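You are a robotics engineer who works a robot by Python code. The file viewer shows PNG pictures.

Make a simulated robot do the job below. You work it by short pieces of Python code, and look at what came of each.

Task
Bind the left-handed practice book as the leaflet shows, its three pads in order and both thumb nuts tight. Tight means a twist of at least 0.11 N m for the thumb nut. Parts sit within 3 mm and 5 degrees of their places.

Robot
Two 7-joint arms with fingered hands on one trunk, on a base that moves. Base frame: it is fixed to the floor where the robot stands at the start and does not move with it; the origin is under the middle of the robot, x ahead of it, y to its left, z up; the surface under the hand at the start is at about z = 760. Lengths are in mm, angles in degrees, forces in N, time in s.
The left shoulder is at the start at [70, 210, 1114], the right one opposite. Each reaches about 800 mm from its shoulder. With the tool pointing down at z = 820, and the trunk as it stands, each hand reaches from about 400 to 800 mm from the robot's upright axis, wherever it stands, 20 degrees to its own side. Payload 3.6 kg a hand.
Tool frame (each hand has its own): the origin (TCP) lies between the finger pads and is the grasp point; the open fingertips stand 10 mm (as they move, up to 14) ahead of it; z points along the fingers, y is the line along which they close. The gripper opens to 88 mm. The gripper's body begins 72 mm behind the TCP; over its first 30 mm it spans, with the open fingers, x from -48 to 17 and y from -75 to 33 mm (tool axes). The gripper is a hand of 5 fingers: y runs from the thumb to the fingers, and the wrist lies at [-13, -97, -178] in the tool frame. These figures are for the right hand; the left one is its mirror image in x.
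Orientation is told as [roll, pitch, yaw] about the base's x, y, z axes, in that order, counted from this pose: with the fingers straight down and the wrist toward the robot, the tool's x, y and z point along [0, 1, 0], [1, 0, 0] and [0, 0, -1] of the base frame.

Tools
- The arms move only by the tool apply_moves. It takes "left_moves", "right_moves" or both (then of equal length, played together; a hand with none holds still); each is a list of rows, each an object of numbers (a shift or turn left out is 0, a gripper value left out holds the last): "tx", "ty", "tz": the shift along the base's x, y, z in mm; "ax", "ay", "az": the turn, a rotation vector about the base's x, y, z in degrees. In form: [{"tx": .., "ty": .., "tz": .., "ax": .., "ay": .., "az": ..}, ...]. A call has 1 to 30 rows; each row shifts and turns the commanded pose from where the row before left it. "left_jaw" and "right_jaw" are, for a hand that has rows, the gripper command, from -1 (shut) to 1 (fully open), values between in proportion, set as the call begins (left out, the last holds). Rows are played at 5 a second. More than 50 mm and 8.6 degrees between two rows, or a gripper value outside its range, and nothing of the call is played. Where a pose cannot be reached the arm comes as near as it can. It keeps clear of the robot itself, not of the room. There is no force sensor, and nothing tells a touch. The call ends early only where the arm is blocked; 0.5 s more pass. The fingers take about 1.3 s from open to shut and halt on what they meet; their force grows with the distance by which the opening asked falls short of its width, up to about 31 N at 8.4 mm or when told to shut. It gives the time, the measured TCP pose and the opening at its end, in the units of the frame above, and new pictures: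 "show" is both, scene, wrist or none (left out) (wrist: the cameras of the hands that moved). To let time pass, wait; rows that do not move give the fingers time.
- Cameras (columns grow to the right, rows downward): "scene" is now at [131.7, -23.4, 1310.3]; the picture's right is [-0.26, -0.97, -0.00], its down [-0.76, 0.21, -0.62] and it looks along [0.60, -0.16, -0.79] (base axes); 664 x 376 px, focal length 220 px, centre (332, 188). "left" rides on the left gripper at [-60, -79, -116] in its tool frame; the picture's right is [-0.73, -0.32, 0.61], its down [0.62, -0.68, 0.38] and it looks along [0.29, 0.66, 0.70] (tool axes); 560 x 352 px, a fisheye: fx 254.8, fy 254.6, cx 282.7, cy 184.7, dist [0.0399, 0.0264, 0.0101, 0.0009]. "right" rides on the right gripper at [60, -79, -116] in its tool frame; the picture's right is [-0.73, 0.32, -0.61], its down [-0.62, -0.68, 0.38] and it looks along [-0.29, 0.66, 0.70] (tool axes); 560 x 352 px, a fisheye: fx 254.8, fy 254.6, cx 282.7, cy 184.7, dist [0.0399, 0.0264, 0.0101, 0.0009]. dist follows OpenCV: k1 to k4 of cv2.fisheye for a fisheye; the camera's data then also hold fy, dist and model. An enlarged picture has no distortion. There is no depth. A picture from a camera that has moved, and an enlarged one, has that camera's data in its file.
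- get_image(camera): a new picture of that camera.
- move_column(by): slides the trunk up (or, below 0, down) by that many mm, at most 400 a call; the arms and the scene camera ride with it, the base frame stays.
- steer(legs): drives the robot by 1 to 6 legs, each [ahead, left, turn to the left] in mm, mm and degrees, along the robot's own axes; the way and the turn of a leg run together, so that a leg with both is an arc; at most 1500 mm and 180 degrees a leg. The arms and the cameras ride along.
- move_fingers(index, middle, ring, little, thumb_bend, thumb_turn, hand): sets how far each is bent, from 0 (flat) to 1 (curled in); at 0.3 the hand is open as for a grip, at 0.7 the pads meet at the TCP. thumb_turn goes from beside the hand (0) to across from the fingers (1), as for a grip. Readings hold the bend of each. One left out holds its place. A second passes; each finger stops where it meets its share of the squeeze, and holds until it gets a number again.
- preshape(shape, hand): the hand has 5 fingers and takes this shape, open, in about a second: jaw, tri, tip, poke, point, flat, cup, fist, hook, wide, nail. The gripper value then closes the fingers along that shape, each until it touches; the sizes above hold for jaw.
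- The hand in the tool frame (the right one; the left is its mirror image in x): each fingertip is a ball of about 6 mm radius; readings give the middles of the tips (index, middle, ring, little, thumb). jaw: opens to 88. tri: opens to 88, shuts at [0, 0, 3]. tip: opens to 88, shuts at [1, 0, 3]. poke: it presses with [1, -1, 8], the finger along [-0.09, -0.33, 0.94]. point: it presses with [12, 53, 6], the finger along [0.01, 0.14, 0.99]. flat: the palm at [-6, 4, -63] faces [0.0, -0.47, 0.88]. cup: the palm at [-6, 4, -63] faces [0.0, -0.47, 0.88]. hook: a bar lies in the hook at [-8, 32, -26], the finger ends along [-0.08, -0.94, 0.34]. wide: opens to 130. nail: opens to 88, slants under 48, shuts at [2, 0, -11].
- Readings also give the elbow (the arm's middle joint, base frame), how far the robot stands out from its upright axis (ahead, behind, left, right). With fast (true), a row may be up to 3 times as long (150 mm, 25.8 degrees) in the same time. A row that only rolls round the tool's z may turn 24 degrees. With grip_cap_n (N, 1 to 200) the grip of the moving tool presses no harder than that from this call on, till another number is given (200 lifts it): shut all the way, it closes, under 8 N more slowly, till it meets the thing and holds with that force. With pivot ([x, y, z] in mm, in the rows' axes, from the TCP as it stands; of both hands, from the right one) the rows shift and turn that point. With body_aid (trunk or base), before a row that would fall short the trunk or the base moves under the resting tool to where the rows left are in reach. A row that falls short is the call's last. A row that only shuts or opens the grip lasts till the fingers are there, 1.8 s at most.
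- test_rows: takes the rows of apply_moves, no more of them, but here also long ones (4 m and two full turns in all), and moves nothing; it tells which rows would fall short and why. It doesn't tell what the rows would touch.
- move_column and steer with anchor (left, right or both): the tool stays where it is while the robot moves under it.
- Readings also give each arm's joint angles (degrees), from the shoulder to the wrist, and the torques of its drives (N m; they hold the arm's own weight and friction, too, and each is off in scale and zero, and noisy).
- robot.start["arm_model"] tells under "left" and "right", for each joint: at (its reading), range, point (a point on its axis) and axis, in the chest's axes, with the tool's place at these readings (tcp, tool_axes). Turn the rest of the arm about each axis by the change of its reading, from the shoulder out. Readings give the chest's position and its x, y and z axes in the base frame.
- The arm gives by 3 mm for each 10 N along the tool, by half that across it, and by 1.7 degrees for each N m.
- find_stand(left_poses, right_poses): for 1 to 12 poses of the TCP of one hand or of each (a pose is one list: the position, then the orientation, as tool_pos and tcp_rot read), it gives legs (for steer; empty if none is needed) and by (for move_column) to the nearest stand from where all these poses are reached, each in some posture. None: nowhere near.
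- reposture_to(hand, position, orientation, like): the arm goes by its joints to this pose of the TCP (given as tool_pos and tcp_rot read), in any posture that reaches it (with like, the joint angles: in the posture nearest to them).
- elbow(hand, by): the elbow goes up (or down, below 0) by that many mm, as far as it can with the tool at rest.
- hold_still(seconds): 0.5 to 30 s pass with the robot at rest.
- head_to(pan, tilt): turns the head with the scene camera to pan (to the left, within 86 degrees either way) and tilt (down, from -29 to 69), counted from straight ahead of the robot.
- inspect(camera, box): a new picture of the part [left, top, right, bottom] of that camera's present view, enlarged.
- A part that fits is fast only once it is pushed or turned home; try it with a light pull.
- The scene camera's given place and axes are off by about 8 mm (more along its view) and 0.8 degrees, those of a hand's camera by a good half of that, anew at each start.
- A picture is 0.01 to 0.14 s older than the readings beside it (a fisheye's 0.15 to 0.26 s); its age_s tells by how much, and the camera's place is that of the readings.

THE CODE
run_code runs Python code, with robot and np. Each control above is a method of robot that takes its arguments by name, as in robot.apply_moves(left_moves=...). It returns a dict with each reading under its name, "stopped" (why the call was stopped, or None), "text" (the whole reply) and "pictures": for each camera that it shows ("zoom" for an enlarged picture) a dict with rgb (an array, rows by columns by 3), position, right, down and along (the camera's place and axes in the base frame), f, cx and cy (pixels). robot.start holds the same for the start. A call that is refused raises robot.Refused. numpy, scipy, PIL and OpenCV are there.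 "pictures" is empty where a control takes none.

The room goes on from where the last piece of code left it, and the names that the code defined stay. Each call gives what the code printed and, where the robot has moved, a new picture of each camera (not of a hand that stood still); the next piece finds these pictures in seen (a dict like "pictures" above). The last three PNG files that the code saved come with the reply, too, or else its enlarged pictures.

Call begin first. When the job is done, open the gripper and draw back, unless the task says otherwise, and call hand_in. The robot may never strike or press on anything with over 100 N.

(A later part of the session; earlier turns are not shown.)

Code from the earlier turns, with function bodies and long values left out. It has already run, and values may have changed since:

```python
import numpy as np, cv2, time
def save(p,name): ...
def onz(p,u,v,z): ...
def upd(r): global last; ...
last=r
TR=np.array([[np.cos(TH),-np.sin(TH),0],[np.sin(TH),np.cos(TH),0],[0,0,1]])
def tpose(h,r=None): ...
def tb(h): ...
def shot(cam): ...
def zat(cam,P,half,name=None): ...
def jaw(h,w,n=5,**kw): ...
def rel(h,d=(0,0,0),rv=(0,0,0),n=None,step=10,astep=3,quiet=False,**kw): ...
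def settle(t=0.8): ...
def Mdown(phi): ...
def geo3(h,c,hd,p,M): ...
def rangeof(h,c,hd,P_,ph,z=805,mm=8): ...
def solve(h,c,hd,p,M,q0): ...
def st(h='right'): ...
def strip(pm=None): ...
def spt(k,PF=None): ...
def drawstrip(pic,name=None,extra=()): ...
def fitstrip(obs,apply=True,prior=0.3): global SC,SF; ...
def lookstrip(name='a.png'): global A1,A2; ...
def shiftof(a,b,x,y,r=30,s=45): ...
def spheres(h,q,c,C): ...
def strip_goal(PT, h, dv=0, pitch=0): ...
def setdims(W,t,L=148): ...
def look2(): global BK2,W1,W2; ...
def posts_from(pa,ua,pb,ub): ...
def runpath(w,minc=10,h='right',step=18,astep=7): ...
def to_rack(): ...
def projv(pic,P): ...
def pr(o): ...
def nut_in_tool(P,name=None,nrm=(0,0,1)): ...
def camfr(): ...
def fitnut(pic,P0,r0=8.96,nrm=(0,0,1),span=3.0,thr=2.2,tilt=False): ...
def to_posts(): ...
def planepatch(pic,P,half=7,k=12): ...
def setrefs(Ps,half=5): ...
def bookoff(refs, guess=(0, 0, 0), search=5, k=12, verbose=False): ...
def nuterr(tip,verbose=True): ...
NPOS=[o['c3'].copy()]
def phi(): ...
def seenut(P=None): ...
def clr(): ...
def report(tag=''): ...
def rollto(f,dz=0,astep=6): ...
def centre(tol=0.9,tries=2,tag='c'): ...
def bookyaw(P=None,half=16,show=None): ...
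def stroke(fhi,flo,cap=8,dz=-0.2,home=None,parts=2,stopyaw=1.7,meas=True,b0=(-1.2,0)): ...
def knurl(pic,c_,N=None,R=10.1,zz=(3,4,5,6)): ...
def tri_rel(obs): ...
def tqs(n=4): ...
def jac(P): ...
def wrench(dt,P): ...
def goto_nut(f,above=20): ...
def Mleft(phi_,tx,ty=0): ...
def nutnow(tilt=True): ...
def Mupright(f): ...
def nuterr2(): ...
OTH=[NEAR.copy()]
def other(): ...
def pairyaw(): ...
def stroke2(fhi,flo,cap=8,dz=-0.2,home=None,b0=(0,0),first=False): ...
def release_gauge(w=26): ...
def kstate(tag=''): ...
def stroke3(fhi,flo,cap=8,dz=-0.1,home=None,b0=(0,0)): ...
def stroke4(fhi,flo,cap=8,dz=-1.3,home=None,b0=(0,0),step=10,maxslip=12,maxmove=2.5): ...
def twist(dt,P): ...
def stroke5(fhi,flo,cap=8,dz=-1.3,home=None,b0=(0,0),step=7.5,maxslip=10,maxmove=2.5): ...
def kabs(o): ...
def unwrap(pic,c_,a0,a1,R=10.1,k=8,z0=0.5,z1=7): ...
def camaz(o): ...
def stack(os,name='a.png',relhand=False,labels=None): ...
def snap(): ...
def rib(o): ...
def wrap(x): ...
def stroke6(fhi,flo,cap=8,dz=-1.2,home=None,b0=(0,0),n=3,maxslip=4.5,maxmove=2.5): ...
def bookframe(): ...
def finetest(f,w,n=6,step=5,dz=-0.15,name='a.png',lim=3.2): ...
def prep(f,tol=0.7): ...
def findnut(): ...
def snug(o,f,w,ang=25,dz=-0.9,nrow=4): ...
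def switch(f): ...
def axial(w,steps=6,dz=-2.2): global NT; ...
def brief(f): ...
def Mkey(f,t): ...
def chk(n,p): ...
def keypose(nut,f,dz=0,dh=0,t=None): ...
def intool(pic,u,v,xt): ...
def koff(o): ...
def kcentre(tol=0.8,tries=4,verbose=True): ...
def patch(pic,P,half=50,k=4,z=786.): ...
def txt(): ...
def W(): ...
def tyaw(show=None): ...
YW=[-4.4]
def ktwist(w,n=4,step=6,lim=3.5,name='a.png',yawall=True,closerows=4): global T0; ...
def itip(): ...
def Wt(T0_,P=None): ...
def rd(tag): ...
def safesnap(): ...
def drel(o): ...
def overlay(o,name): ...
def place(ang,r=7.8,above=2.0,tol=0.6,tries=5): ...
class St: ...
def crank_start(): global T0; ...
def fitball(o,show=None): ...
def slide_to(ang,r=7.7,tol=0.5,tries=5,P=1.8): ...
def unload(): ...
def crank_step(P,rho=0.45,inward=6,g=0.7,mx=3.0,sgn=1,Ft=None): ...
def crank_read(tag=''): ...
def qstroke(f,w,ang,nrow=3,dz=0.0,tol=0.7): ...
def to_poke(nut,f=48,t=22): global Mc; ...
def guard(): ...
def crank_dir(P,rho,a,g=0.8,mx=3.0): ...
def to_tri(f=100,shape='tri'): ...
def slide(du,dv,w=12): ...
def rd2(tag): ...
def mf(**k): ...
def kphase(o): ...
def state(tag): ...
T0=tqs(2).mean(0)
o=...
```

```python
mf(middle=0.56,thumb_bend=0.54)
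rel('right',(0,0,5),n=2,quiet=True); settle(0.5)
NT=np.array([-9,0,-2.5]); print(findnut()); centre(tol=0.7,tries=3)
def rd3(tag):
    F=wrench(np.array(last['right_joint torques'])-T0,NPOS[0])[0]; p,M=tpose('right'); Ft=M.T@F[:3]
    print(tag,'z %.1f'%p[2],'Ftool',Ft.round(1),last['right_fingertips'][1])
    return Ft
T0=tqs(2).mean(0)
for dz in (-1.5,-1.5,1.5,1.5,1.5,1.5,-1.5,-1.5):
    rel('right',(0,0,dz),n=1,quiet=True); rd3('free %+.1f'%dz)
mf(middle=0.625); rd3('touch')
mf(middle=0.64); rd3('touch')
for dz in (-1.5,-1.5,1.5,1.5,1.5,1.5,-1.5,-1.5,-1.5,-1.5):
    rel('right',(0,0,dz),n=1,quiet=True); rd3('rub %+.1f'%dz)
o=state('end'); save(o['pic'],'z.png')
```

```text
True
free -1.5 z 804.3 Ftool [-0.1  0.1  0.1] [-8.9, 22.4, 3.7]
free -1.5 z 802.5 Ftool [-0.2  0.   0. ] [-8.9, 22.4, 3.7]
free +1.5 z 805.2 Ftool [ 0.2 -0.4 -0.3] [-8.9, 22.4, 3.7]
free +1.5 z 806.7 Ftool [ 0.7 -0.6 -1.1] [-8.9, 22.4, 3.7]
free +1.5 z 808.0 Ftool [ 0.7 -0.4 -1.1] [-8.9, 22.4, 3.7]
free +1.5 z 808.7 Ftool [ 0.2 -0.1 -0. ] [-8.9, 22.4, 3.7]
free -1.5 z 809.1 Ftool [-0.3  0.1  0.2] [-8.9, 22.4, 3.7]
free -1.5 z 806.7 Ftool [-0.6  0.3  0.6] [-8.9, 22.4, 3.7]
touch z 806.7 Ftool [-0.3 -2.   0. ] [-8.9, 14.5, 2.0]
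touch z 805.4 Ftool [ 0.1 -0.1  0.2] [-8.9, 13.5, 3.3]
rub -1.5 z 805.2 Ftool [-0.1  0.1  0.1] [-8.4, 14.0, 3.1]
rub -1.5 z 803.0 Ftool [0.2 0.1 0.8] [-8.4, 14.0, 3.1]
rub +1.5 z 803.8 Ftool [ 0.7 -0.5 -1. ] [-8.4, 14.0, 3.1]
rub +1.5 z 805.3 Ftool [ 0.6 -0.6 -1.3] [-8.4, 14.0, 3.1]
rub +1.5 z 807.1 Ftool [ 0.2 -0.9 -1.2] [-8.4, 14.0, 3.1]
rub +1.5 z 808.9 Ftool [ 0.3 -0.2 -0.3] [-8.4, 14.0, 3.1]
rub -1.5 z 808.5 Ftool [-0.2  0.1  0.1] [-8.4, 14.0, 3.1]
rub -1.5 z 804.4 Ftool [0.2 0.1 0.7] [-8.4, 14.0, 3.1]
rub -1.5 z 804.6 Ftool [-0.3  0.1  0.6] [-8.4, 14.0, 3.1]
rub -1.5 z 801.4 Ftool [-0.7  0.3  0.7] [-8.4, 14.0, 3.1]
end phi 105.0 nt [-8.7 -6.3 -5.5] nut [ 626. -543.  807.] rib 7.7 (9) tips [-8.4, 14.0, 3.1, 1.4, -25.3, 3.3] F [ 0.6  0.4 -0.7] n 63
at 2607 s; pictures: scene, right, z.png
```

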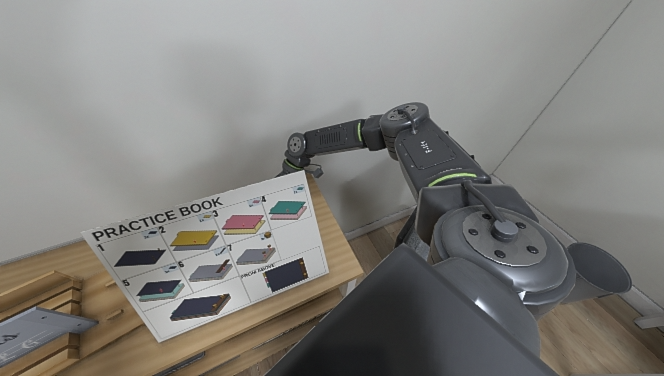

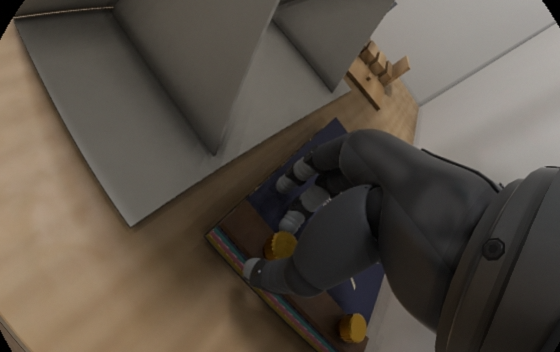

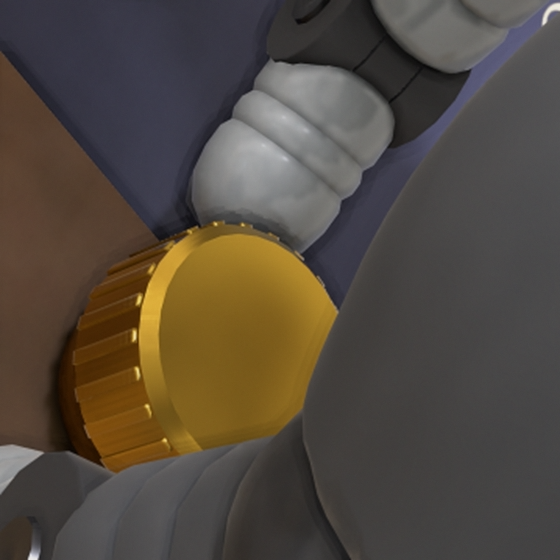

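```python
NPOS[0]=np.array([626,-543,807.5])
rel('right',(0,0,3.5),n=1,quiet=True)
p,M=tpose('right'); yv=M[:,1].copy(); yv[2]=0
for i in range(7):
    rel('right',-1.3*yv,n=1,quiet=True); settle(0.5); Ft=rd3('lean')
    if Ft[1]<-1.9: break
o=state('lean')
for dz in (-1.5,-1.5,1.5,1.5,1.5,1.5,-1.5,-1.5,-1.5,-1.5):
    rel('right',np.array([0,0,dz])-0.3*yv,n=1,quiet=True); rd3('rub %+.1f'%dz)
o=state('end'); save(o['pic'],'z.png')
```

```text
lean z 804.8 Ftool [ 0.2 -0.1 -0.2] [-8.4, 14.0, 3.1]
lean z 805.3 Ftool [-0.1 -0.5 -0.2] [-8.4, 14.0, 3.1]
lean z 807.2 Ftool [-1.  -1.4  0.8] [-10.2, 12.7, 4.8]
lean z 804.6 Ftool [ 0.2 -0.   0.1] [-6.9, 14.9, 3.3]
lean z 805.5 Ftool [-0.5 -1.8 -0.3] [-8.6, 11.7, 1.8]
lean z 804.8 Ftool [ 0.2 -1.4 -0.7] [-6.7, 9.7, -0.2]
lean z 805.9 Ftool [ 0.2 -0.2 -0.1] [-8.9, 12.8, 3.8]
lean phi 105.0 nt [-13.2  -3.6  -1.5] nut [ 629.8 -549.4  807.4] rib 9.6 (9) tips [-8.9, 12.8, 3.8, 0.8, -23.7, 3.9] F [-0.2 -0.2  0.1] n 56
rub -1.5 z 803.3 Ftool [-0.4  0.1  0.6] [-8.9, 12.8, 3.8]
rub -1.5 z 802.9 Ftool [ 0.1 -0.3 -0.2] [-9.3, 13.0, 3.6]
rub +1.5 z 805.7 Ftool [ 0.  -1.  -0.5] [-8.2, 13.1, 3.8]
rub +1.5 z 806.2 Ftool [ 0.1 -1.1 -0.7] [-9.9, 12.9, 2.8]
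rub +1.5 z 808.4 Ftool [-0.1 -0.5 -0.4] [-9.9, 14.2, 0.6]
rub +1.5 z 808.6 Ftool [-0.4 -2.1 -0.8] [-8.0, 12.3, 3.4]
rub -1.5 z 808.8 Ftool [ 0.3 -0.6  0.4] [-9.7, 13.7, 2.6]
rub -1.5 z 805.5 Ftool [-0.3 -1.3  0.6] [-11.1, 12.3, 2.0]
rub -1.5 z 805.5 Ftool [-0.4 -0.6  0.1] [-11.5, 13.7, 2.7]
rub -1.5 z 804.6 Ftool [-0.3 -2.3  1.1] [-7.3, 11.0, 4.8]
end phi 105.1 nt [-7.5  6.2 -2.2] nut [ 621.9 -543.6  806.8] rib 14.3 (1) tips [-7.3, 11.0, 4.8, 1.1, -24.8, 3.2] F [ 0.9 -2.1 -1.2] n 12
at 2625 s; pictures: scene, right, z.png
```

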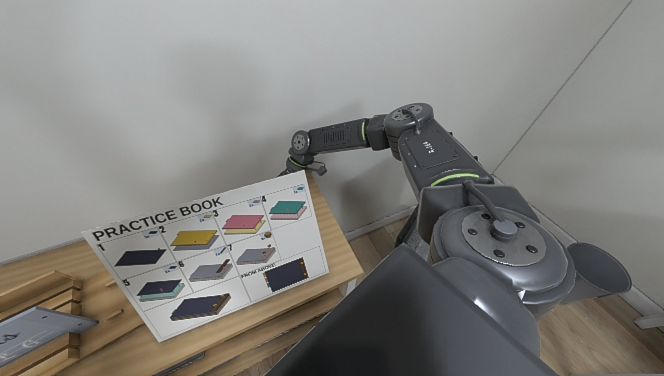

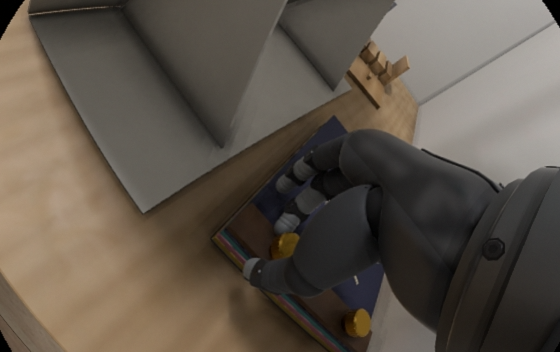

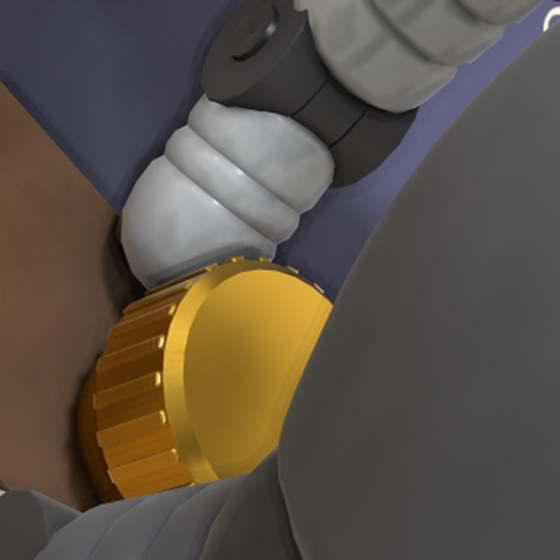

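```python
mf(middle=0.54)
rel('right',(0,0,30),n=4,quiet=True)
upd(robot.preshape(shape='jaw',hand='right')); jaw('right',32,n=6)
pic=shot('right'); save(pic,'r.png')
NPOS[0]=np.array([633.,-554,807.7]); print(findnut(),NPOS)
OTH[0]=NPOS[0]+[80,3,0]; print(other(),OTH,pairyaw())
```

```text
right width 32.2 [[5.1, 21.8, 4.1], [-9.2, 21.9, 3.0], [-23.0, 22.4, 0.4], [-35.9, 24.3, -9.7], [-0.6, -22.5, 1.9]]
True [array([ 631.46, -550.33,  807.86])]
True [array([ 711.  , -547.35,  808.27])] 2.1
at 2630 s; pictures: scene, right, r.png
```

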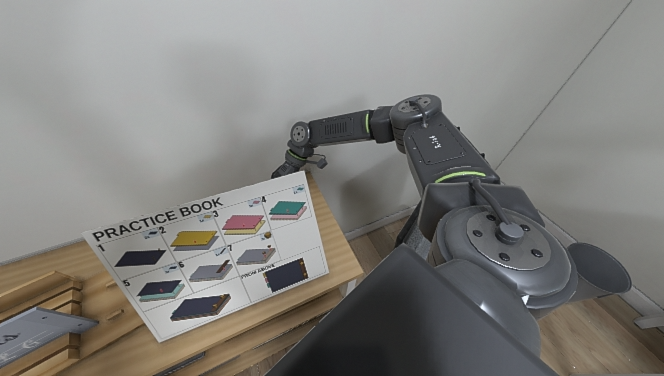

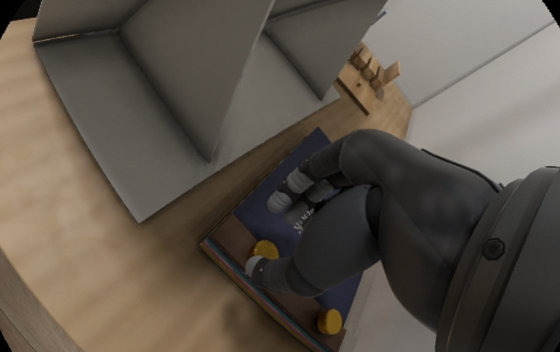

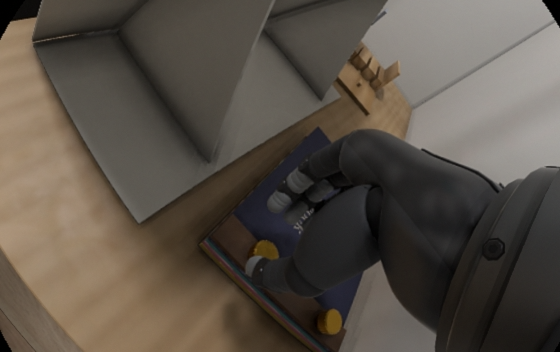

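```python
NT=np.array([-3.8,-0.8,-2.5]); YW[0]=2.1
goto_nut(115,above=16)
finetest(115,10,n=7,step=5,dz=-0.15,name='a.png')
```

```text
right T [ 625.63 -551.65  819.8 ] z [ 0.  0. -1.] y [-0.42  0.91  0.  ] w 32.2 q [77.1, 44.6, -102.2, 66.7, 130.5, -62.9, -93.7] elb [ 451. -782. 1118.] chest [  52. -476. 1175.] (45, 'wall', 'wrist')
unseen
LOST
at 2643 s; pictures: scene, right, a.png
```

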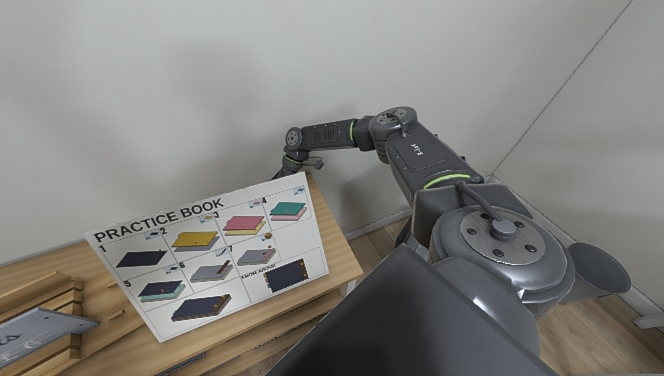

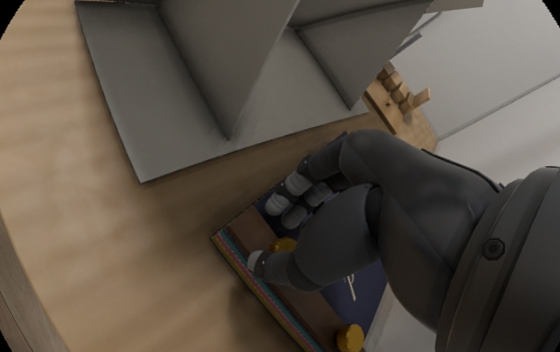

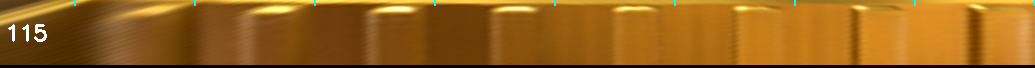

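```python
print(last['right_fingertips'])
jaw('right',34,n=3)
rel('right',(0,0,28),n=4,quiet=True); rel('right',(10,-22,5),(0,0,-15),n=4,quiet=True); settle(0.5)
pic=shot('right'); save(pic,'r.png'); tb('right')
```

```text
[[4.6, 18.9, 4.2], [-8.8, 19.1, 4.4], [-22.9, 19.4, -0.1], [-35.5, 21.7, -10.2], [-0.7, -18.7, 3.1]]
right width 31.3 [[5.1, 22.8, 4.1], [-9.0, 22.9, 4.0], [-22.6, 23.2, 0.1], [-35.8, 24.3, -9.7], [-0.4, -24.4, 3.4]]
right T [ 636.88 -570.58  839.1 ] z [ 0.  0. -1.] y [-0.17  0.98  0.  ] w 31.3 q [80.8, 51.0, -105.2, 73.7, 130.8, -53.9, -81.1] elb [ 440. -809. 1131.] chest [  52. -477. 1175.] (58, 'wall', 'wrist')
at 2648 s; pictures: scene, right, r.png
```

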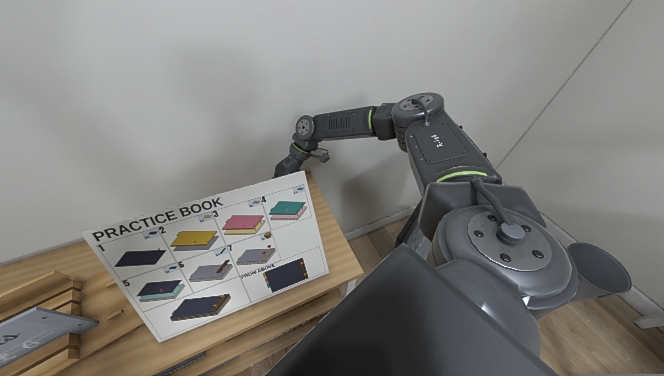

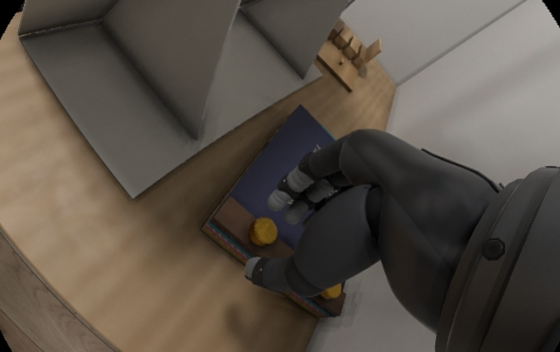

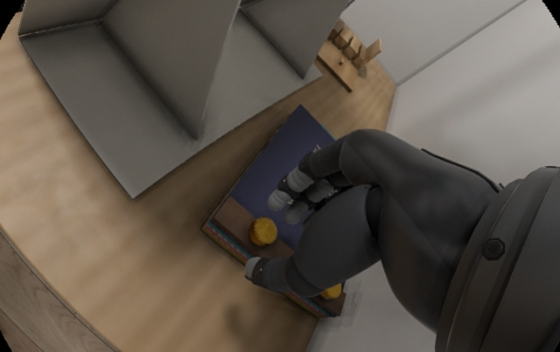

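```python
NPOS[0]=onz(pic,264,229,807.7); print(NPOS,findnut(),NPOS)
OTH[0]=onz(pic,331,287,807.7); print(OTH,other(),OTH,pairyaw())
print(onz(pic,203,229,792.5),onz(pic,301,106,786))
```

```text
[array([ 643.29, -549.87,  807.66])] True [array([ 643.29, -549.87,  807.66])]
[array([ 719.58, -545.42,  807.7 ])] False [array([ 719.58, -545.42,  807.7 ])] 3.3
[ 609.89 -578.42  792.5 ] [ 592.15 -360.05  786.  ]
at 2648 s; pictures: 4999_zoom.png, 5000_zoom.png
```

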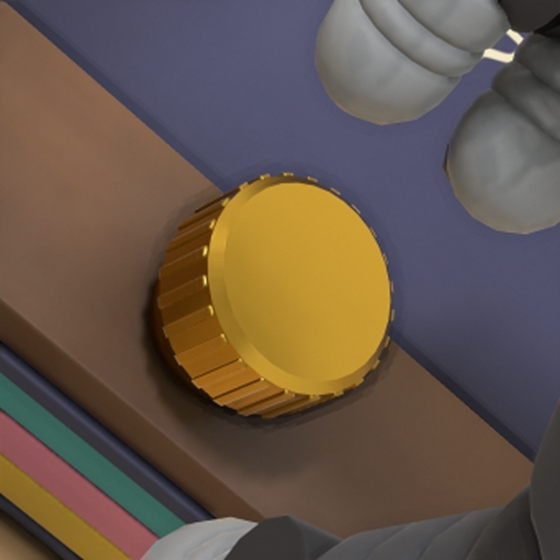

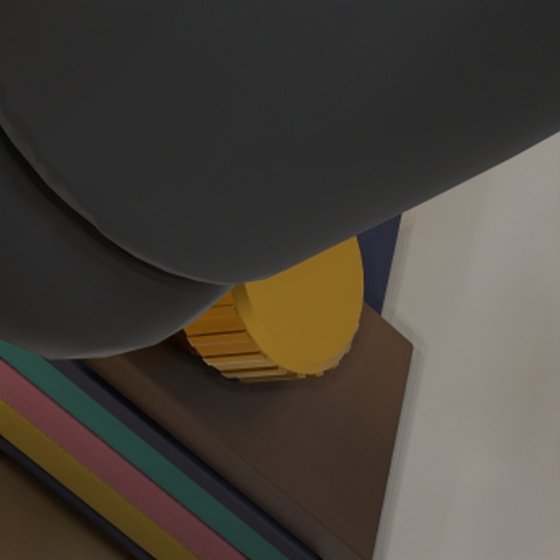

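```python
YW[0]=4.6; OTH[0]=NPOS[0]+80*np.array([np.cos(.08),np.sin(.08),0])
upd(robot.preshape(shape='poke',hand='right'))
upd(robot.move_fingers(thumb_bend=0.25,thumb_turn=1.0,hand='right'))
print(last['right_fingertips'])
NT=np.array([1.7,-19,-2.5])
M_=Mdown(100)
runpath([(NPOS[0]-M_@NT+[0,0,18],M_),(NPOS[0]-M_@NT,M_)],minc=15,step=6,astep=3); settle(0.5)
o=seenut(); p,M=tpose('right'); print(None if o is None else ((M.T@(o['c3']-p)).round(1),o['n']))
save(zat('right',NPOS[0]+[0,8,0],30),'z.png')
```

```text
[[1.7, 1.3, 2.6], [-7.9, -2.5, -38.6], [-21.3, -5.8, -46.0], [-31.2, -6.9, -51.0], [4.1, -53.5, 0.1]]
right T [ 641.98 -528.75  805.4 ] z [ 0.  0. -1.] y [-0.17  0.98  0.  ] w 42.2 q [75.9, 43.3, -103.3, 67.2, 130.1, -51.2, -81.0] elb [ 454. -774. 1110.] chest [  52. -477. 1175.] (37, 'table', 'fing')
(array([  1.9, -21.2,  -3.3]), 113)
at 2654 s; pictures: scene, right, z.png
```

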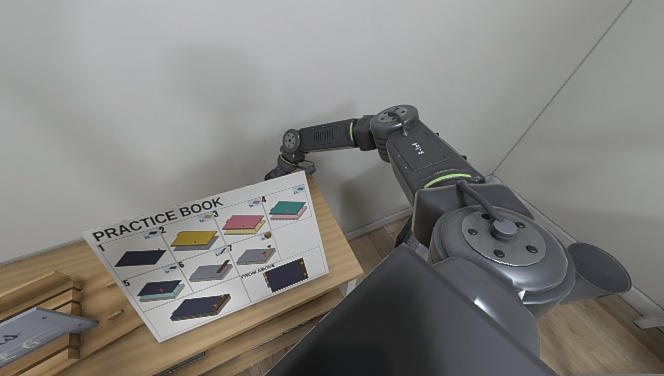

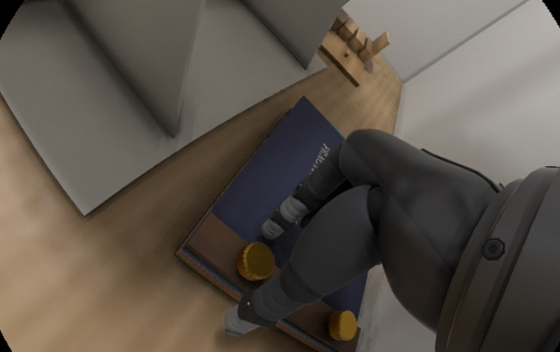

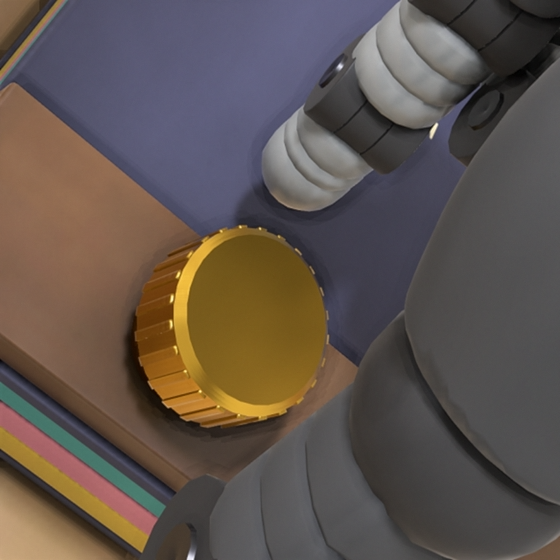

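```python
def rd3(tag):
    F=wrench(np.array(last['right_joint torques'])-T0,NPOS[0])[0]; p,M=tpose('right'); Ft=M.T@F[:3]
    print(tag,'t %.1f'%last['time'],'z %.1f'%p[2],'Ftool',Ft.round(1),last['right_fingertips'][0])
    return Ft
p,M=tpose('right'); yv=M[:,1].copy(); yv[2]=0
rel('right',-3*yv+[0,0,0.7],n=2,quiet=True)
T0=tqs(2).mean(0)
for i in range(9):
    rel('right',-1.5*yv,n=1,quiet=True); settle(0.5); Ft=rd3('lean')
    if Ft[1]<-1.8: break
o=seenut(); p,M=tpose('right'); print((M.T@(o['c3']-p)).round(1),o['c3'].round(1))
for dz in (-1.5,-1.5,1.5,1.5,1.5,1.5,-1.5,-1.5,-1.5,-1.5):
    rel('right',np.array([0,0,dz]),n=1,quiet=True); rd3('rub %+.1f'%dz)
o=seenut(); p,M=tpose('right'); print((M.T@(o['c3']-p)).round(1),o['c3'].round(1)); save(o['pic'],'z.png')
```

```text
lean t 2657.3 z 806.5 Ftool [0.1 0.1 0. ] [1.1, 2.9, 4.0]
lean t 2658.6 z 805.9 Ftool [ 0.  -0.  -0.1] [1.1, 2.9, 4.0]
lean t 2659.5 z 806.2 Ftool [-0.   0.1  0.2] [1.1, 2.9, 4.0]
lean t 2660.4 z 806.3 Ftool [-0.1 -0.4  0.1] [1.1, 4.1, 4.2]
lean t 2661.6 z 806.4 Ftool [ 0.2 -1.6  0.4] [0.6, 4.8, 4.5]
lean t 2662.7 z 806.0 Ftool [ 0.9 -2.6  0.4] [0.8, 6.2, 3.8]
[ 1.2 -8.7 -1.9] [ 644.1 -548.8  807.8]
rub -1.5 t 2663.2 z 803.9 Ftool [ 0.1 -1.8  1.7] [0.8, 6.2, 3.8]
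rub -1.5 t 2663.9 z 802.0 Ftool [ 0.7 -2.8  0.9] [0.8, 6.2, 3.8]
rub +1.5 t 2664.5 z 803.6 Ftool [ 1.2 -3.2 -0.7] [1.8, 6.2, 3.8]
rub +1.5 t 2664.9 z 804.9 Ftool [ 0.9 -2.7 -0.3] [1.8, 6.2, 3.8]
rub +1.5 t 2665.7 z 806.1 Ftool [ 0.5 -2.5 -1.9] [1.8, 6.2, 3.8]
rub +1.5 t 2666.4 z 806.8 Ftool [ 0.1 -1.9 -0.7] [1.5, 6.5, 3.5]
rub -1.5 t 2666.9 z 806.1 Ftool [-0.3 -1.8  0.1] [1.5, 6.5, 3.5]
rub -1.5 t 2667.4 z 805.2 Ftool [-0.4 -1.8  1.2] [1.5, 6.5, 3.5]
rub -1.5 t 2668.0 z 803.3 Ftool [ 0.1 -2.6  1.9] [1.5, 6.5, 3.5]
rub -1.5 t 2668.6 z 802.5 Ftool [ 0.1 -2.9  2.2] [1.5, 6.5, 3.5]
[ 1.8 -9.1 -4.4] [ 643.9 -550.4  806.9]
at 2669 s; pictures: scene, right, z.png
```

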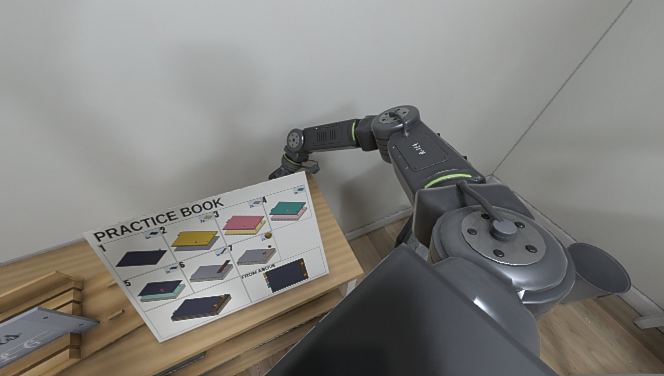

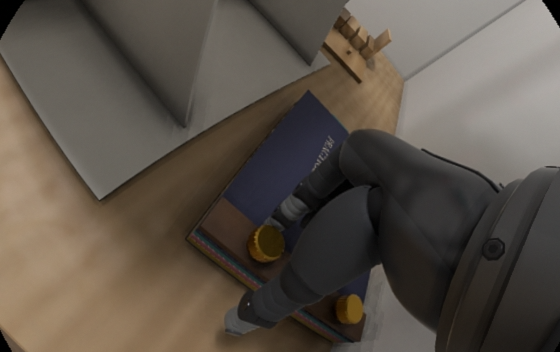

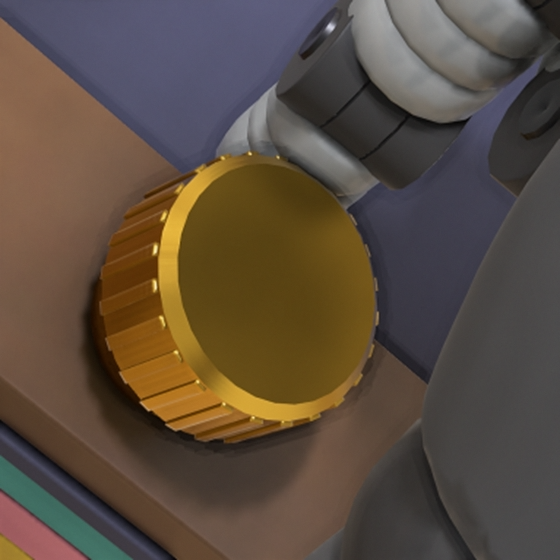

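```python
rel('right',5*yv+[0,0,2],n=2,quiet=True); rel('right',(0,0,28),n=4,quiet=True)
NPOS[0]=np.array([643.9,-550,807.7])
runpath([(NPOS[0]+[0,0,30],Mdown(100))],minc=15,step=8,astep=3)
upd(robot.preshape(shape='tri',hand='right')); jaw('right',32,n=5)
NT=np.array([0.2,-0.6,-2.5])
goto_nut(100,above=16); centre(tol=0.8,tries=3)
slide(-12,6)
print(findnut(),NPOS)
```

```text
right T [ 643.64 -549.73  837.4 ] z [ 0.  0. -1.] y [-0.17  0.98  0.  ] w 43.0 q [79.0, 47.7, -102.6, 70.8, 129.4, -54.4, -79.7] elb [ 445. -794. 1124.] chest [  52. -477. 1177.] (50, 'wall', 'wrist')
right width 30.5 [[6.0, 21.8, 3.6], [-7.4, 21.9, 3.6], [-21.3, -5.8, -46.0], [-31.3, -6.4, -52.0], [0.1, -22.5, 3.0]]
right T [ 644.61 -548.78  821.3 ] z [-0.  0. -1.] y [-0.17  0.98  0.  ] w 30.5 q [78.1, 46.2, -104.2, 68.6, 131.4, -53.1, -82.0] elb [ 448. -788. 1119.] chest [  52. -478. 1177.] (49, 'wall', 'wrist')
right width 13.9 [[7.6, 13.2, 5.1], [-7.5, 11.5, 3.1], [-21.3, -4.7, -53.8], [-30.7, -4.5, -57.5], [0.2, -14.9, 1.6]]
right width 25.9 [[7.5, 20.4, 4.4], [-6.3, 19.7, 2.5], [-21.1, -6.1, -46.9], [-31.3, -6.4, -51.9], [0.0, -21.4, 2.7]]
slid True True [ 632.5 -548.   807.8] [ 712.1 -544.2  807.9] 2.7
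True [array([ 632.54, -547.94,  807.74])]
at 2685 s; pictures: scene, right, 5063_zoom.png, 5064_zoom.png, 5065_zoom.png
```

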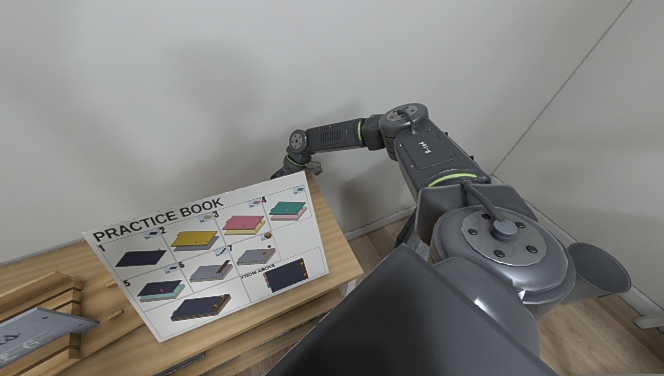

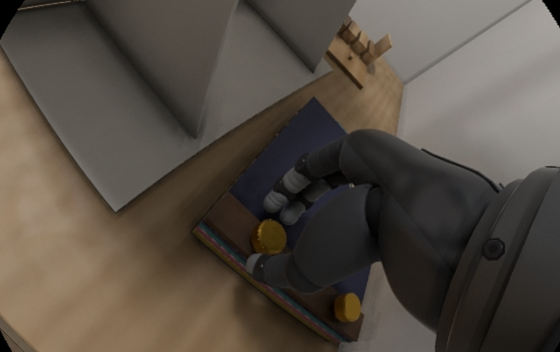

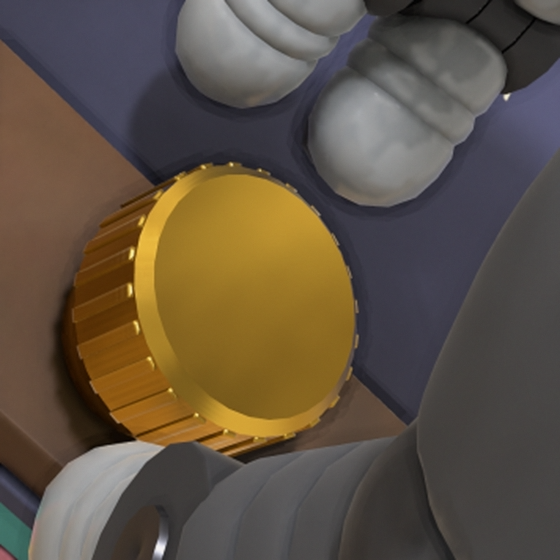

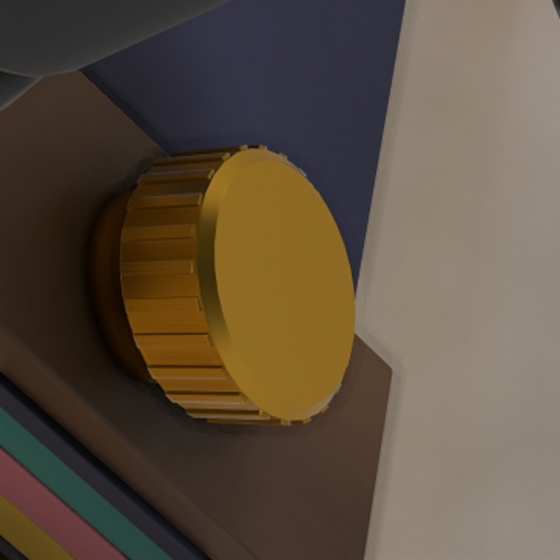

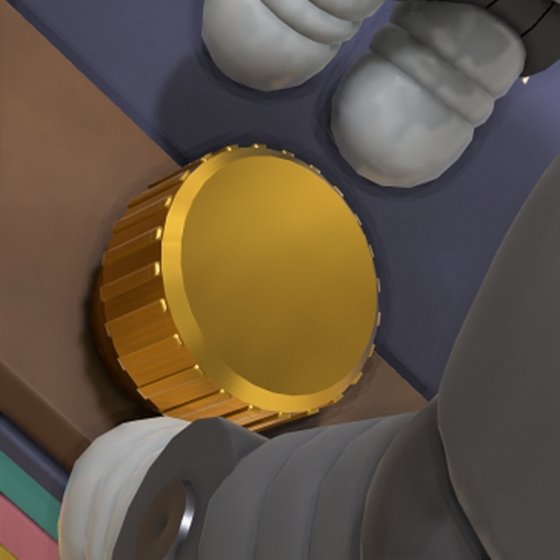

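```python
centre(tol=0.6,tries=4)
T0=tqs(2).mean(0)
def ft3(): return np.array(last['right_fingertips'])[[0,1,4]]
def drifting():
    f=ft3(); return f[:2,1].min()<8.5 or f[2,1]>-9.5 or abs(f[2,0])>4.5
def rd4(tag):
    F=wrench(np.array(last['right_joint torques'])-T0,NPOS[0])[0]; p,M=tpose('right')
    print(tag,'t %.1f'%last['time'],'w',last['right_grip_width'],'Ft',(M.T@F[:3]).round(1),ft3().ravel().tolist())
stop=False
for cap,n in ((7,8),(11,2),(15,2)):
    upd(robot.apply_moves(right_moves=[{}]*n,right_jaw=5/44-1,grip_cap_n=cap)); rd4('cap %d'%cap)
    for i in range(3):
        if drifting(): stop=True; break
        settle(0.5); rd4('   wait')
    if stop or drifting(): break
o=state('end'); save(o['pic'],'z.png')
```

```text
cap 7 t 2689.2 w 12.3 Ft [ 1.   0.3 -0.2] [8.1, 13.4, 2.7, -8.7, 11.4, 3.7, -0.9, -14.2, 3.3]
   wait t 2689.8 w 12.3 Ft [ 0.9  0.2 -0.1] [8.1, 13.4, 2.7, -8.7, 11.4, 3.7, -0.9, -14.2, 3.3]
   wait t 2690.3 w 12.3 Ft [ 0.9  0.2 -0.1] [8.1, 13.4, 2.7, -8.7, 11.4, 3.7, -0.9, -14.2, 3.3]
   wait t 2690.8 w 12.3 Ft [ 0.9  0.2 -0.2] [8.1, 13.4, 2.7, -8.7, 11.4, 3.7, -0.9, -14.2, 3.3]
cap 11 t 2691.4 w 12.6 Ft [ 1.   0.2 -0.2] [7.1, 12.8, 4.5, -7.3, 12.3, 2.8, -0.1, -12.7, 1.8]
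   wait t 2691.9 w 12.3 Ft [ 1.2 -0.1 -0.3] [7.1, 12.8, 4.5, -7.3, 12.3, 2.8, -0.1, -12.7, 1.8]
   wait t 2692.4 w 12.3 Ft [ 1.2 -0.2 -0.3] [7.1, 12.8, 4.5, -7.3, 12.3, 2.8, -0.1, -12.7, 1.8]
   wait t 2692.9 w 12.3 Ft [ 1.2 -0.2 -0.4] [7.1, 12.8, 4.5, -7.3, 12.3, 2.8, -0.1, -12.7, 1.8]
cap 15 t 2693.5 w 11.9 Ft [1.4 0.2 0.2] [8.5, 12.5, 3.9, -6.9, 11.4, 3.0, -1.4, -12.7, 2.3]
   wait t 2694.0 w 11.5 Ft [ 1.8  0.2 -0.2] [8.5, 12.5, 3.9, -6.9, 11.4, 3.0, -1.4, -12.7, 2.3]
   wait t 2694.5 w 11.5 Ft [ 1.7  0.2 -0.1] [8.5, 12.5, 3.9, -6.9, 11.4, 3.0, -1.4, -12.7, 2.3]
   wait t 2695.0 w 11.9 Ft [ 2.  -0.2 -0.4] [7.6, 12.2, 2.8, -6.9, 11.4, 3.0, 0.4, -12.5, 3.9]
end phi 100.0 nt [ 2.  -0.2 -2.6] nut [ 632.8 -548.1  808.7] rib 10.4 (9) tips [-6.9, 11.4, 3.0, 0.4, -12.5, 3.9] F [-1.9 -0.6  0.4] n 84
at 2695 s; pictures: scene, right, z.png
```

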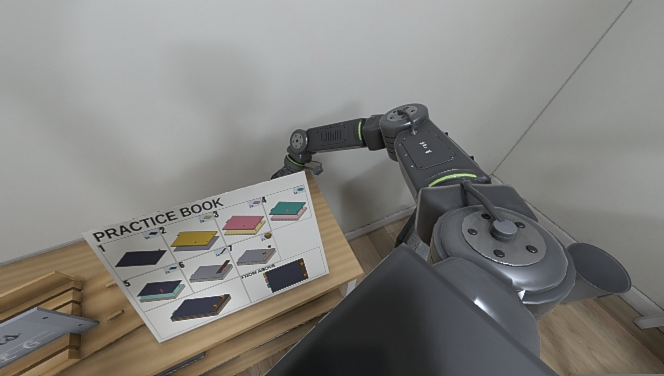

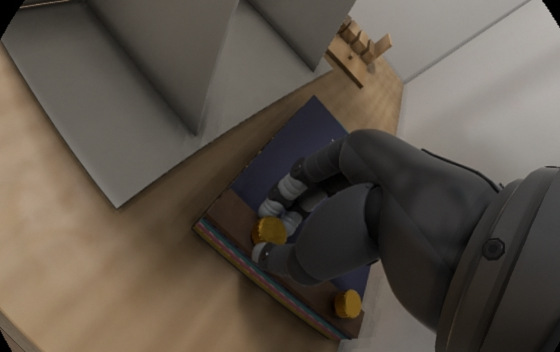

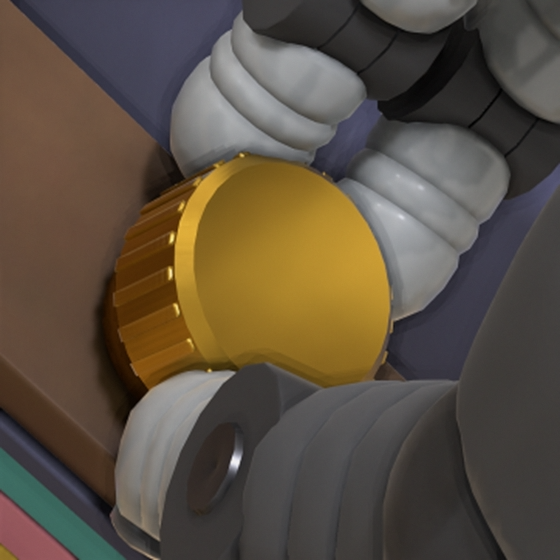

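```python
for i in range(7):
    rel('right',(0,0,-2.0),n=1,quiet=True); rd4('down')
    if drifting(): break
    o=seenut(); p,M=tpose('right'); nt=M.T@(o['c3']-p); print('    nt',nt.round(1))
    if nt[2]<-5.2 or abs(nt[0])>3.5: break
F=wrench(np.array(last['right_joint torques'])-T0,NPOS[0])[0]
rel('right',(0,0,min(8,0.45*max(0,-F[2]))),n=2,quiet=True); rd4('up')
jaw('right',27,n=4,grip_cap_n=200); print(findnut(),NPOS)
```

```text
down t 2695.8 w 11.8 Ft [2.4 0.5 3.2] [7.9, 12.1, 3.0, -6.5, 10.6, 2.4, 0.4, -12.5, 3.9]
    nt [ 1.7 -1.  -3.6]
down t 2696.4 w 11.9 Ft [1.3 1.1 5.6] [6.0, 11.5, 3.4, -6.9, 10.4, 1.8, -1.7, -13.6, 1.7]
    nt [ 1.6 -0.7 -4.2]
down t 2697.1 w 12.1 Ft [1.2 2.8 9. ] [6.0, 11.5, 3.4, -6.9, 10.4, 1.8, -0.7, -14.4, 2.7]
    nt [ 2.  -1.7 -4.7]
down t 2697.5 w 12.0 Ft [ 2.   3.6 11. ] [6.0, 11.5, 3.4, -6.9, 10.4, 1.8, -0.7, -14.4, 2.7]
    nt [ 0.6 -1.1 -5.7]
up t 2698.3 w 12.0 Ft [1.4 1.9 2.8] [6.0, 11.5, 3.4, -6.9, 10.4, 1.8, -0.7, -14.4, 2.7]
right width 26.0 [[6.6, 19.2, 3.0], [-6.8, 18.2, 2.7], [-20.5, -6.6, -46.8], [-29.5, -6.1, -52.1], [-0.5, -20.1, 3.0]]
True [array([ 632.39, -548.1 ,  806.98])]
at 2700 s; pictures: scene, right, 5097_zoom.png, 5100_zoom.png, 5104_zoom.png
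```

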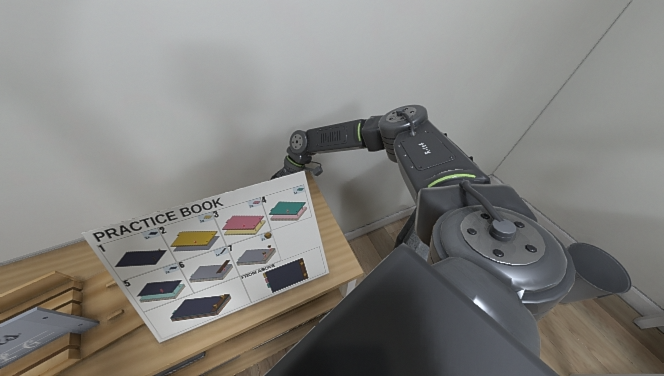

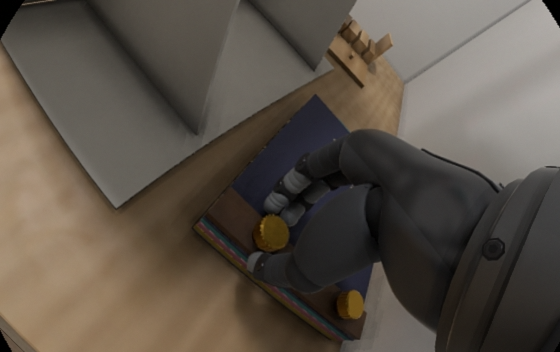

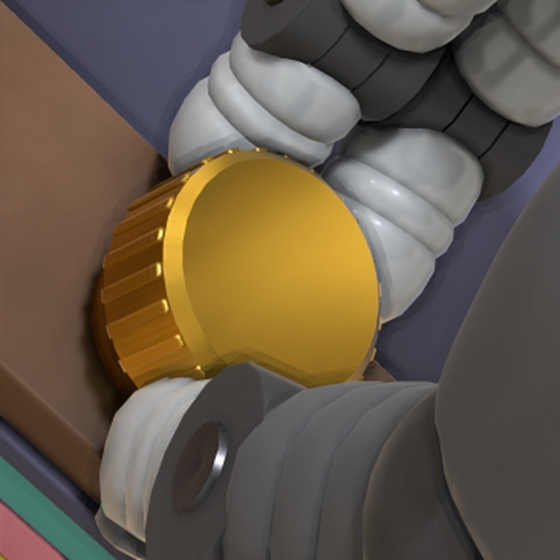

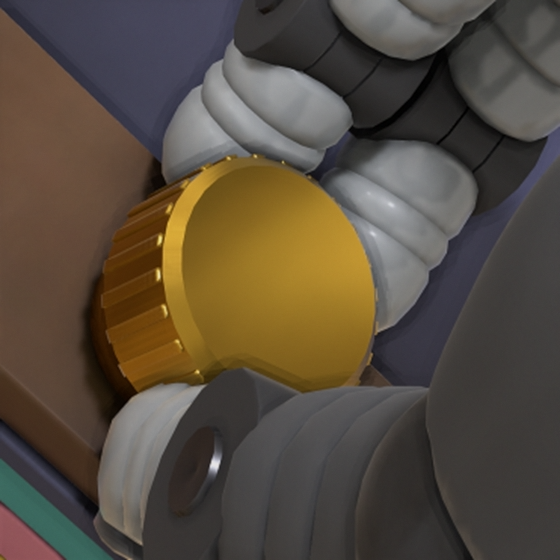

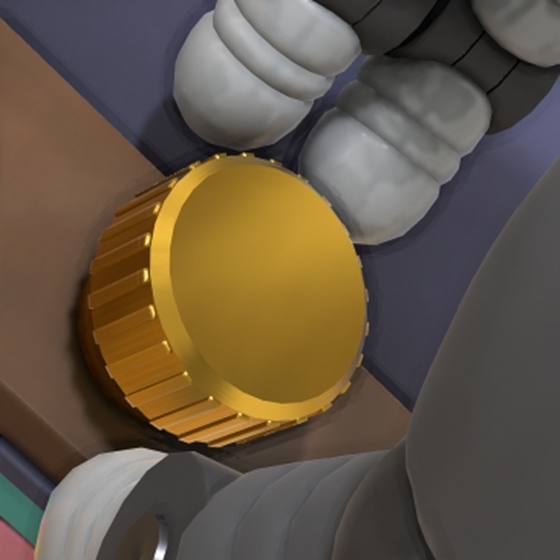

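```python
ANG={'near':0.0,'far':0.0}
def which(): return 'near' if NPOS[0][0]<OTH[0][0] else 'far'
def ctwist(f,cap,n=7,step=6,dz=-0.1,name='a.png',lim=3.5,closer=None,opener=None,idx=(0,1,4),verbose=True):
    global T0
    if abs(phi()-f)>1: rollto(f,astep=7); settle(0.5)
    centre(tol=0.6,tries=4)
    o0=snap(); NPOS[0]=o0['c3'].copy(); other(); y0=pairyaw(); prev=rib(o0)[0]; tot=0; os_=[o0]
    T0=np.array(last['right_joint torques'])
    if closer is None:
        upd(robot.apply_moves(right_moves=[{}]*7,right_jaw=5/44-1,grip_cap_n=7))
        upd(robot.apply_moves(right_moves=[{}]*2,right_jaw=5/44-1,grip_cap_n=cap))
    else: closer(cap)
    for i in range(n+1):
        if i>0:
            p,M=tpose('right'); pv=TR@(M@np.array([NT[0],NT[1],0]))
            upd(robot.apply_moves(right_moves=[{'az':-step,'tz':dz}],pivot=[float(x) for x in pv]))
        ft=np.array(last['right_fingertips'])[list(idx)]
        o=safesnap()
        if o is None: print('unseen',ft.ravel().tolist()); break
        os_.append(o); p,M=tpose('right'); nt=M.T@(o['c3']-p)
        rb,sg=rib(o); d=(prev-rb+4)%15-4
        if sg>1.5: prev=rb; tot+=d
        F=wrench(np.array(last['right_joint torques'])-T0,NPOS[0])[0]
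        if verbose: print('phi %.1f gain %.1f (%.0f) nt %s F %s'%(o['f'],tot,sg,nt.round(1),(M.T@F[:3]).round(1)),ft[:,:2].ravel().tolist())
        if ft[:-1,1].min()<8.0 or ft[-1,1]>-9 or np.abs(nt-NT)[:2].max()>lim: print('drifting'); break
    Ta=np.array(last['right_joint torques'])
    if opener is None: upd(robot.apply_moves(right_moves=[{}]*4,right_jaw=27/44-1,grip_cap_n=200))
    else: opener()
    Tc=np.array(last['right_joint torques'])
    if not findnut(): print('LOST'); stack(os_,name); return False
    o=snap(); os_.append(o); OTH[0]=OTH[0]+o['c3']-o0['c3']; other(); y1=pairyaw(); YW[0]=y1
    d=(prev-rib(o)[0]+7.5)%15-7.5; tot+=d+(y1-y0); ANG[which()]+=tot
    tw=twist(Ta-Tc,NPOS[0]); tw=tw[0] if isinstance(tw,tuple) else tw
    print('==',which(),'cap',cap,'gain %.1f total %.1f twist %.3f'%(tot,ANG[which()],tw),'k %.1f'%((rib(o)[0]-y1)%15),'mv',(o['c3']-o0['c3']).round(1),'yaw',y1)
    stack(os_,name); return True
ctwist(118,13)
```

```text
phi 117.9 gain 0.1 (9) nt [ 0.1  0.2 -1.8] F [ 0.9  0.4 -0.6] [7.4, 12.9, -7.3, 12.0, 0.4, -12.3]
phi 111.8 gain 0.5 (9) nt [ 0.2  0.5 -3.3] F [-1.1  1.7  0.5] [7.8, 11.9, -7.7, 12.0, -1.0, -12.8]
phi 106.1 gain 0.7 (9) nt [-0.4  0.1 -2.5] F [-0.1  1.7  1. ] [7.3, 11.7, -7.7, 12.0, -1.9, -11.5]
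phi 100.0 gain 2.5 (9) nt [ 0.7  0.2 -3.9] F [-0.   2.4  0.6] [7.3, 11.7, -7.9, 10.8, -1.9, -11.5]
phi 93.9 gain 13.0 (9) nt [ 0.4  0.1 -3.6] F [1.5 1.8 2.2] [6.8, 13.8, -7.0, 11.3, -0.6, -11.9]
phi 87.9 gain 13.3 (9) nt [ 1.6  1.1 -3. ] F [-0.2  2.   2.5] [6.9, 14.4, -8.4, 11.7, -0.6, -11.9]
phi 82.3 gain 15.7 (9) nt [ 1.5  0.6 -3.6] F [-0.1  2.8  2.5] [6.0, 14.5, -6.8, 11.1, -0.8, -12.6]
phi 75.8 gain 18.7 (9) nt [ 1.7  0.3 -3.5] F [-2.1  3.7  4.5] [7.1, 14.1, -6.6, 9.6, -0.8, -12.6]
== near cap 13 gain 17.8 total 17.8 twist -0.165 k 4.9 mv [-2.3  0.6  0.7] yaw 2.4
at 2717 s; pictures: scene, right, a.png
```

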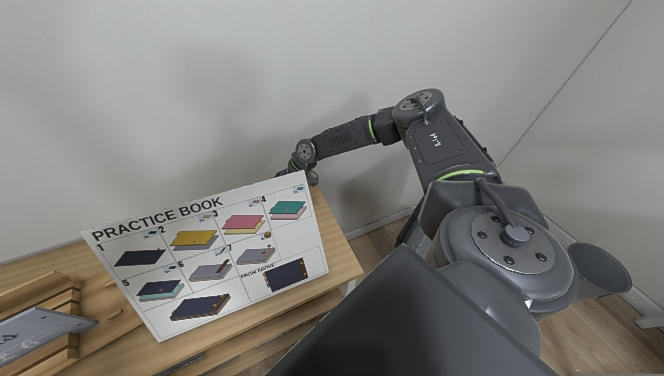

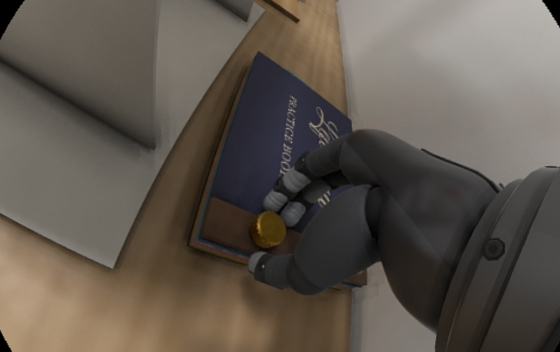

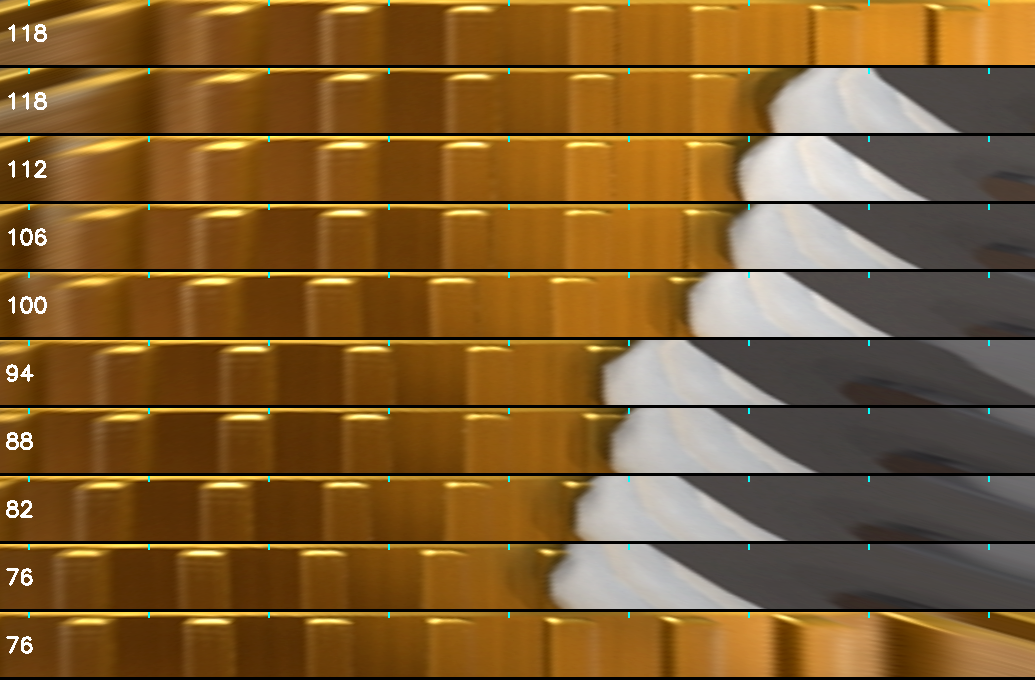

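```python
NT=np.array([-1.0,-0.4,-2.3])
ctwist(118,18,dz=0.0)
```

```text
phi 117.9 gain 0.2 (7) nt [-1.6 -0.1 -2.4] F [-1.9  2.1  0.1] [6.7, 11.3, -6.7, 13.3, 2.4, -12.5]
phi 112.3 gain 0.5 (8) nt [-1.7  0.6 -2.2] F [-2.4  1.3  0.7] [8.3, 10.7, -6.9, 12.6, 0.8, -12.3]
phi 106.2 gain 0.4 (8) nt [-2.   0.3 -1.9] F [-1.7  0.9  3.1] [7.0, 11.2, -7.0, 13.3, -0.9, -12.3]
phi 100.2 gain 1.4 (9) nt [-2.6  0.4 -2.2] F [-2.5  0.4  1.6] [7.5, 10.3, -7.3, 13.0, -1.8, -12.2]
phi 94.3 gain 4.1 (9) nt [-2.9  1.5 -3.1] F [-3.6  1.2  2.6] [7.5, 10.3, -8.8, 13.1, -1.8, -12.2]
phi 88.4 gain 11.5 (8) nt [-2.5  1.2 -3. ] F [-2.8  1.1  2.4] [6.9, 10.6, -7.6, 14.4, -1.1, -11.9]
phi 82.1 gain 17.6 (8) nt [-2.1  1.7 -2.5] F [-2.6  1.6  3.2] [9.0, 9.5, -7.9, 12.9, -0.6, -11.0]
phi 76.4 gain 22.7 (8) nt [-2.3  1.3 -2.5] F [-4.   3.2  5.2] [8.5, 11.2, -7.9, 12.9, -0.6, -11.0]
== near cap 18 gain 22.2 total 40.0 twist -0.150 k 13.2 mv [0.3 1.1 1. ] yaw 1.8
at 2734 s; pictures: scene, right, a.png
```

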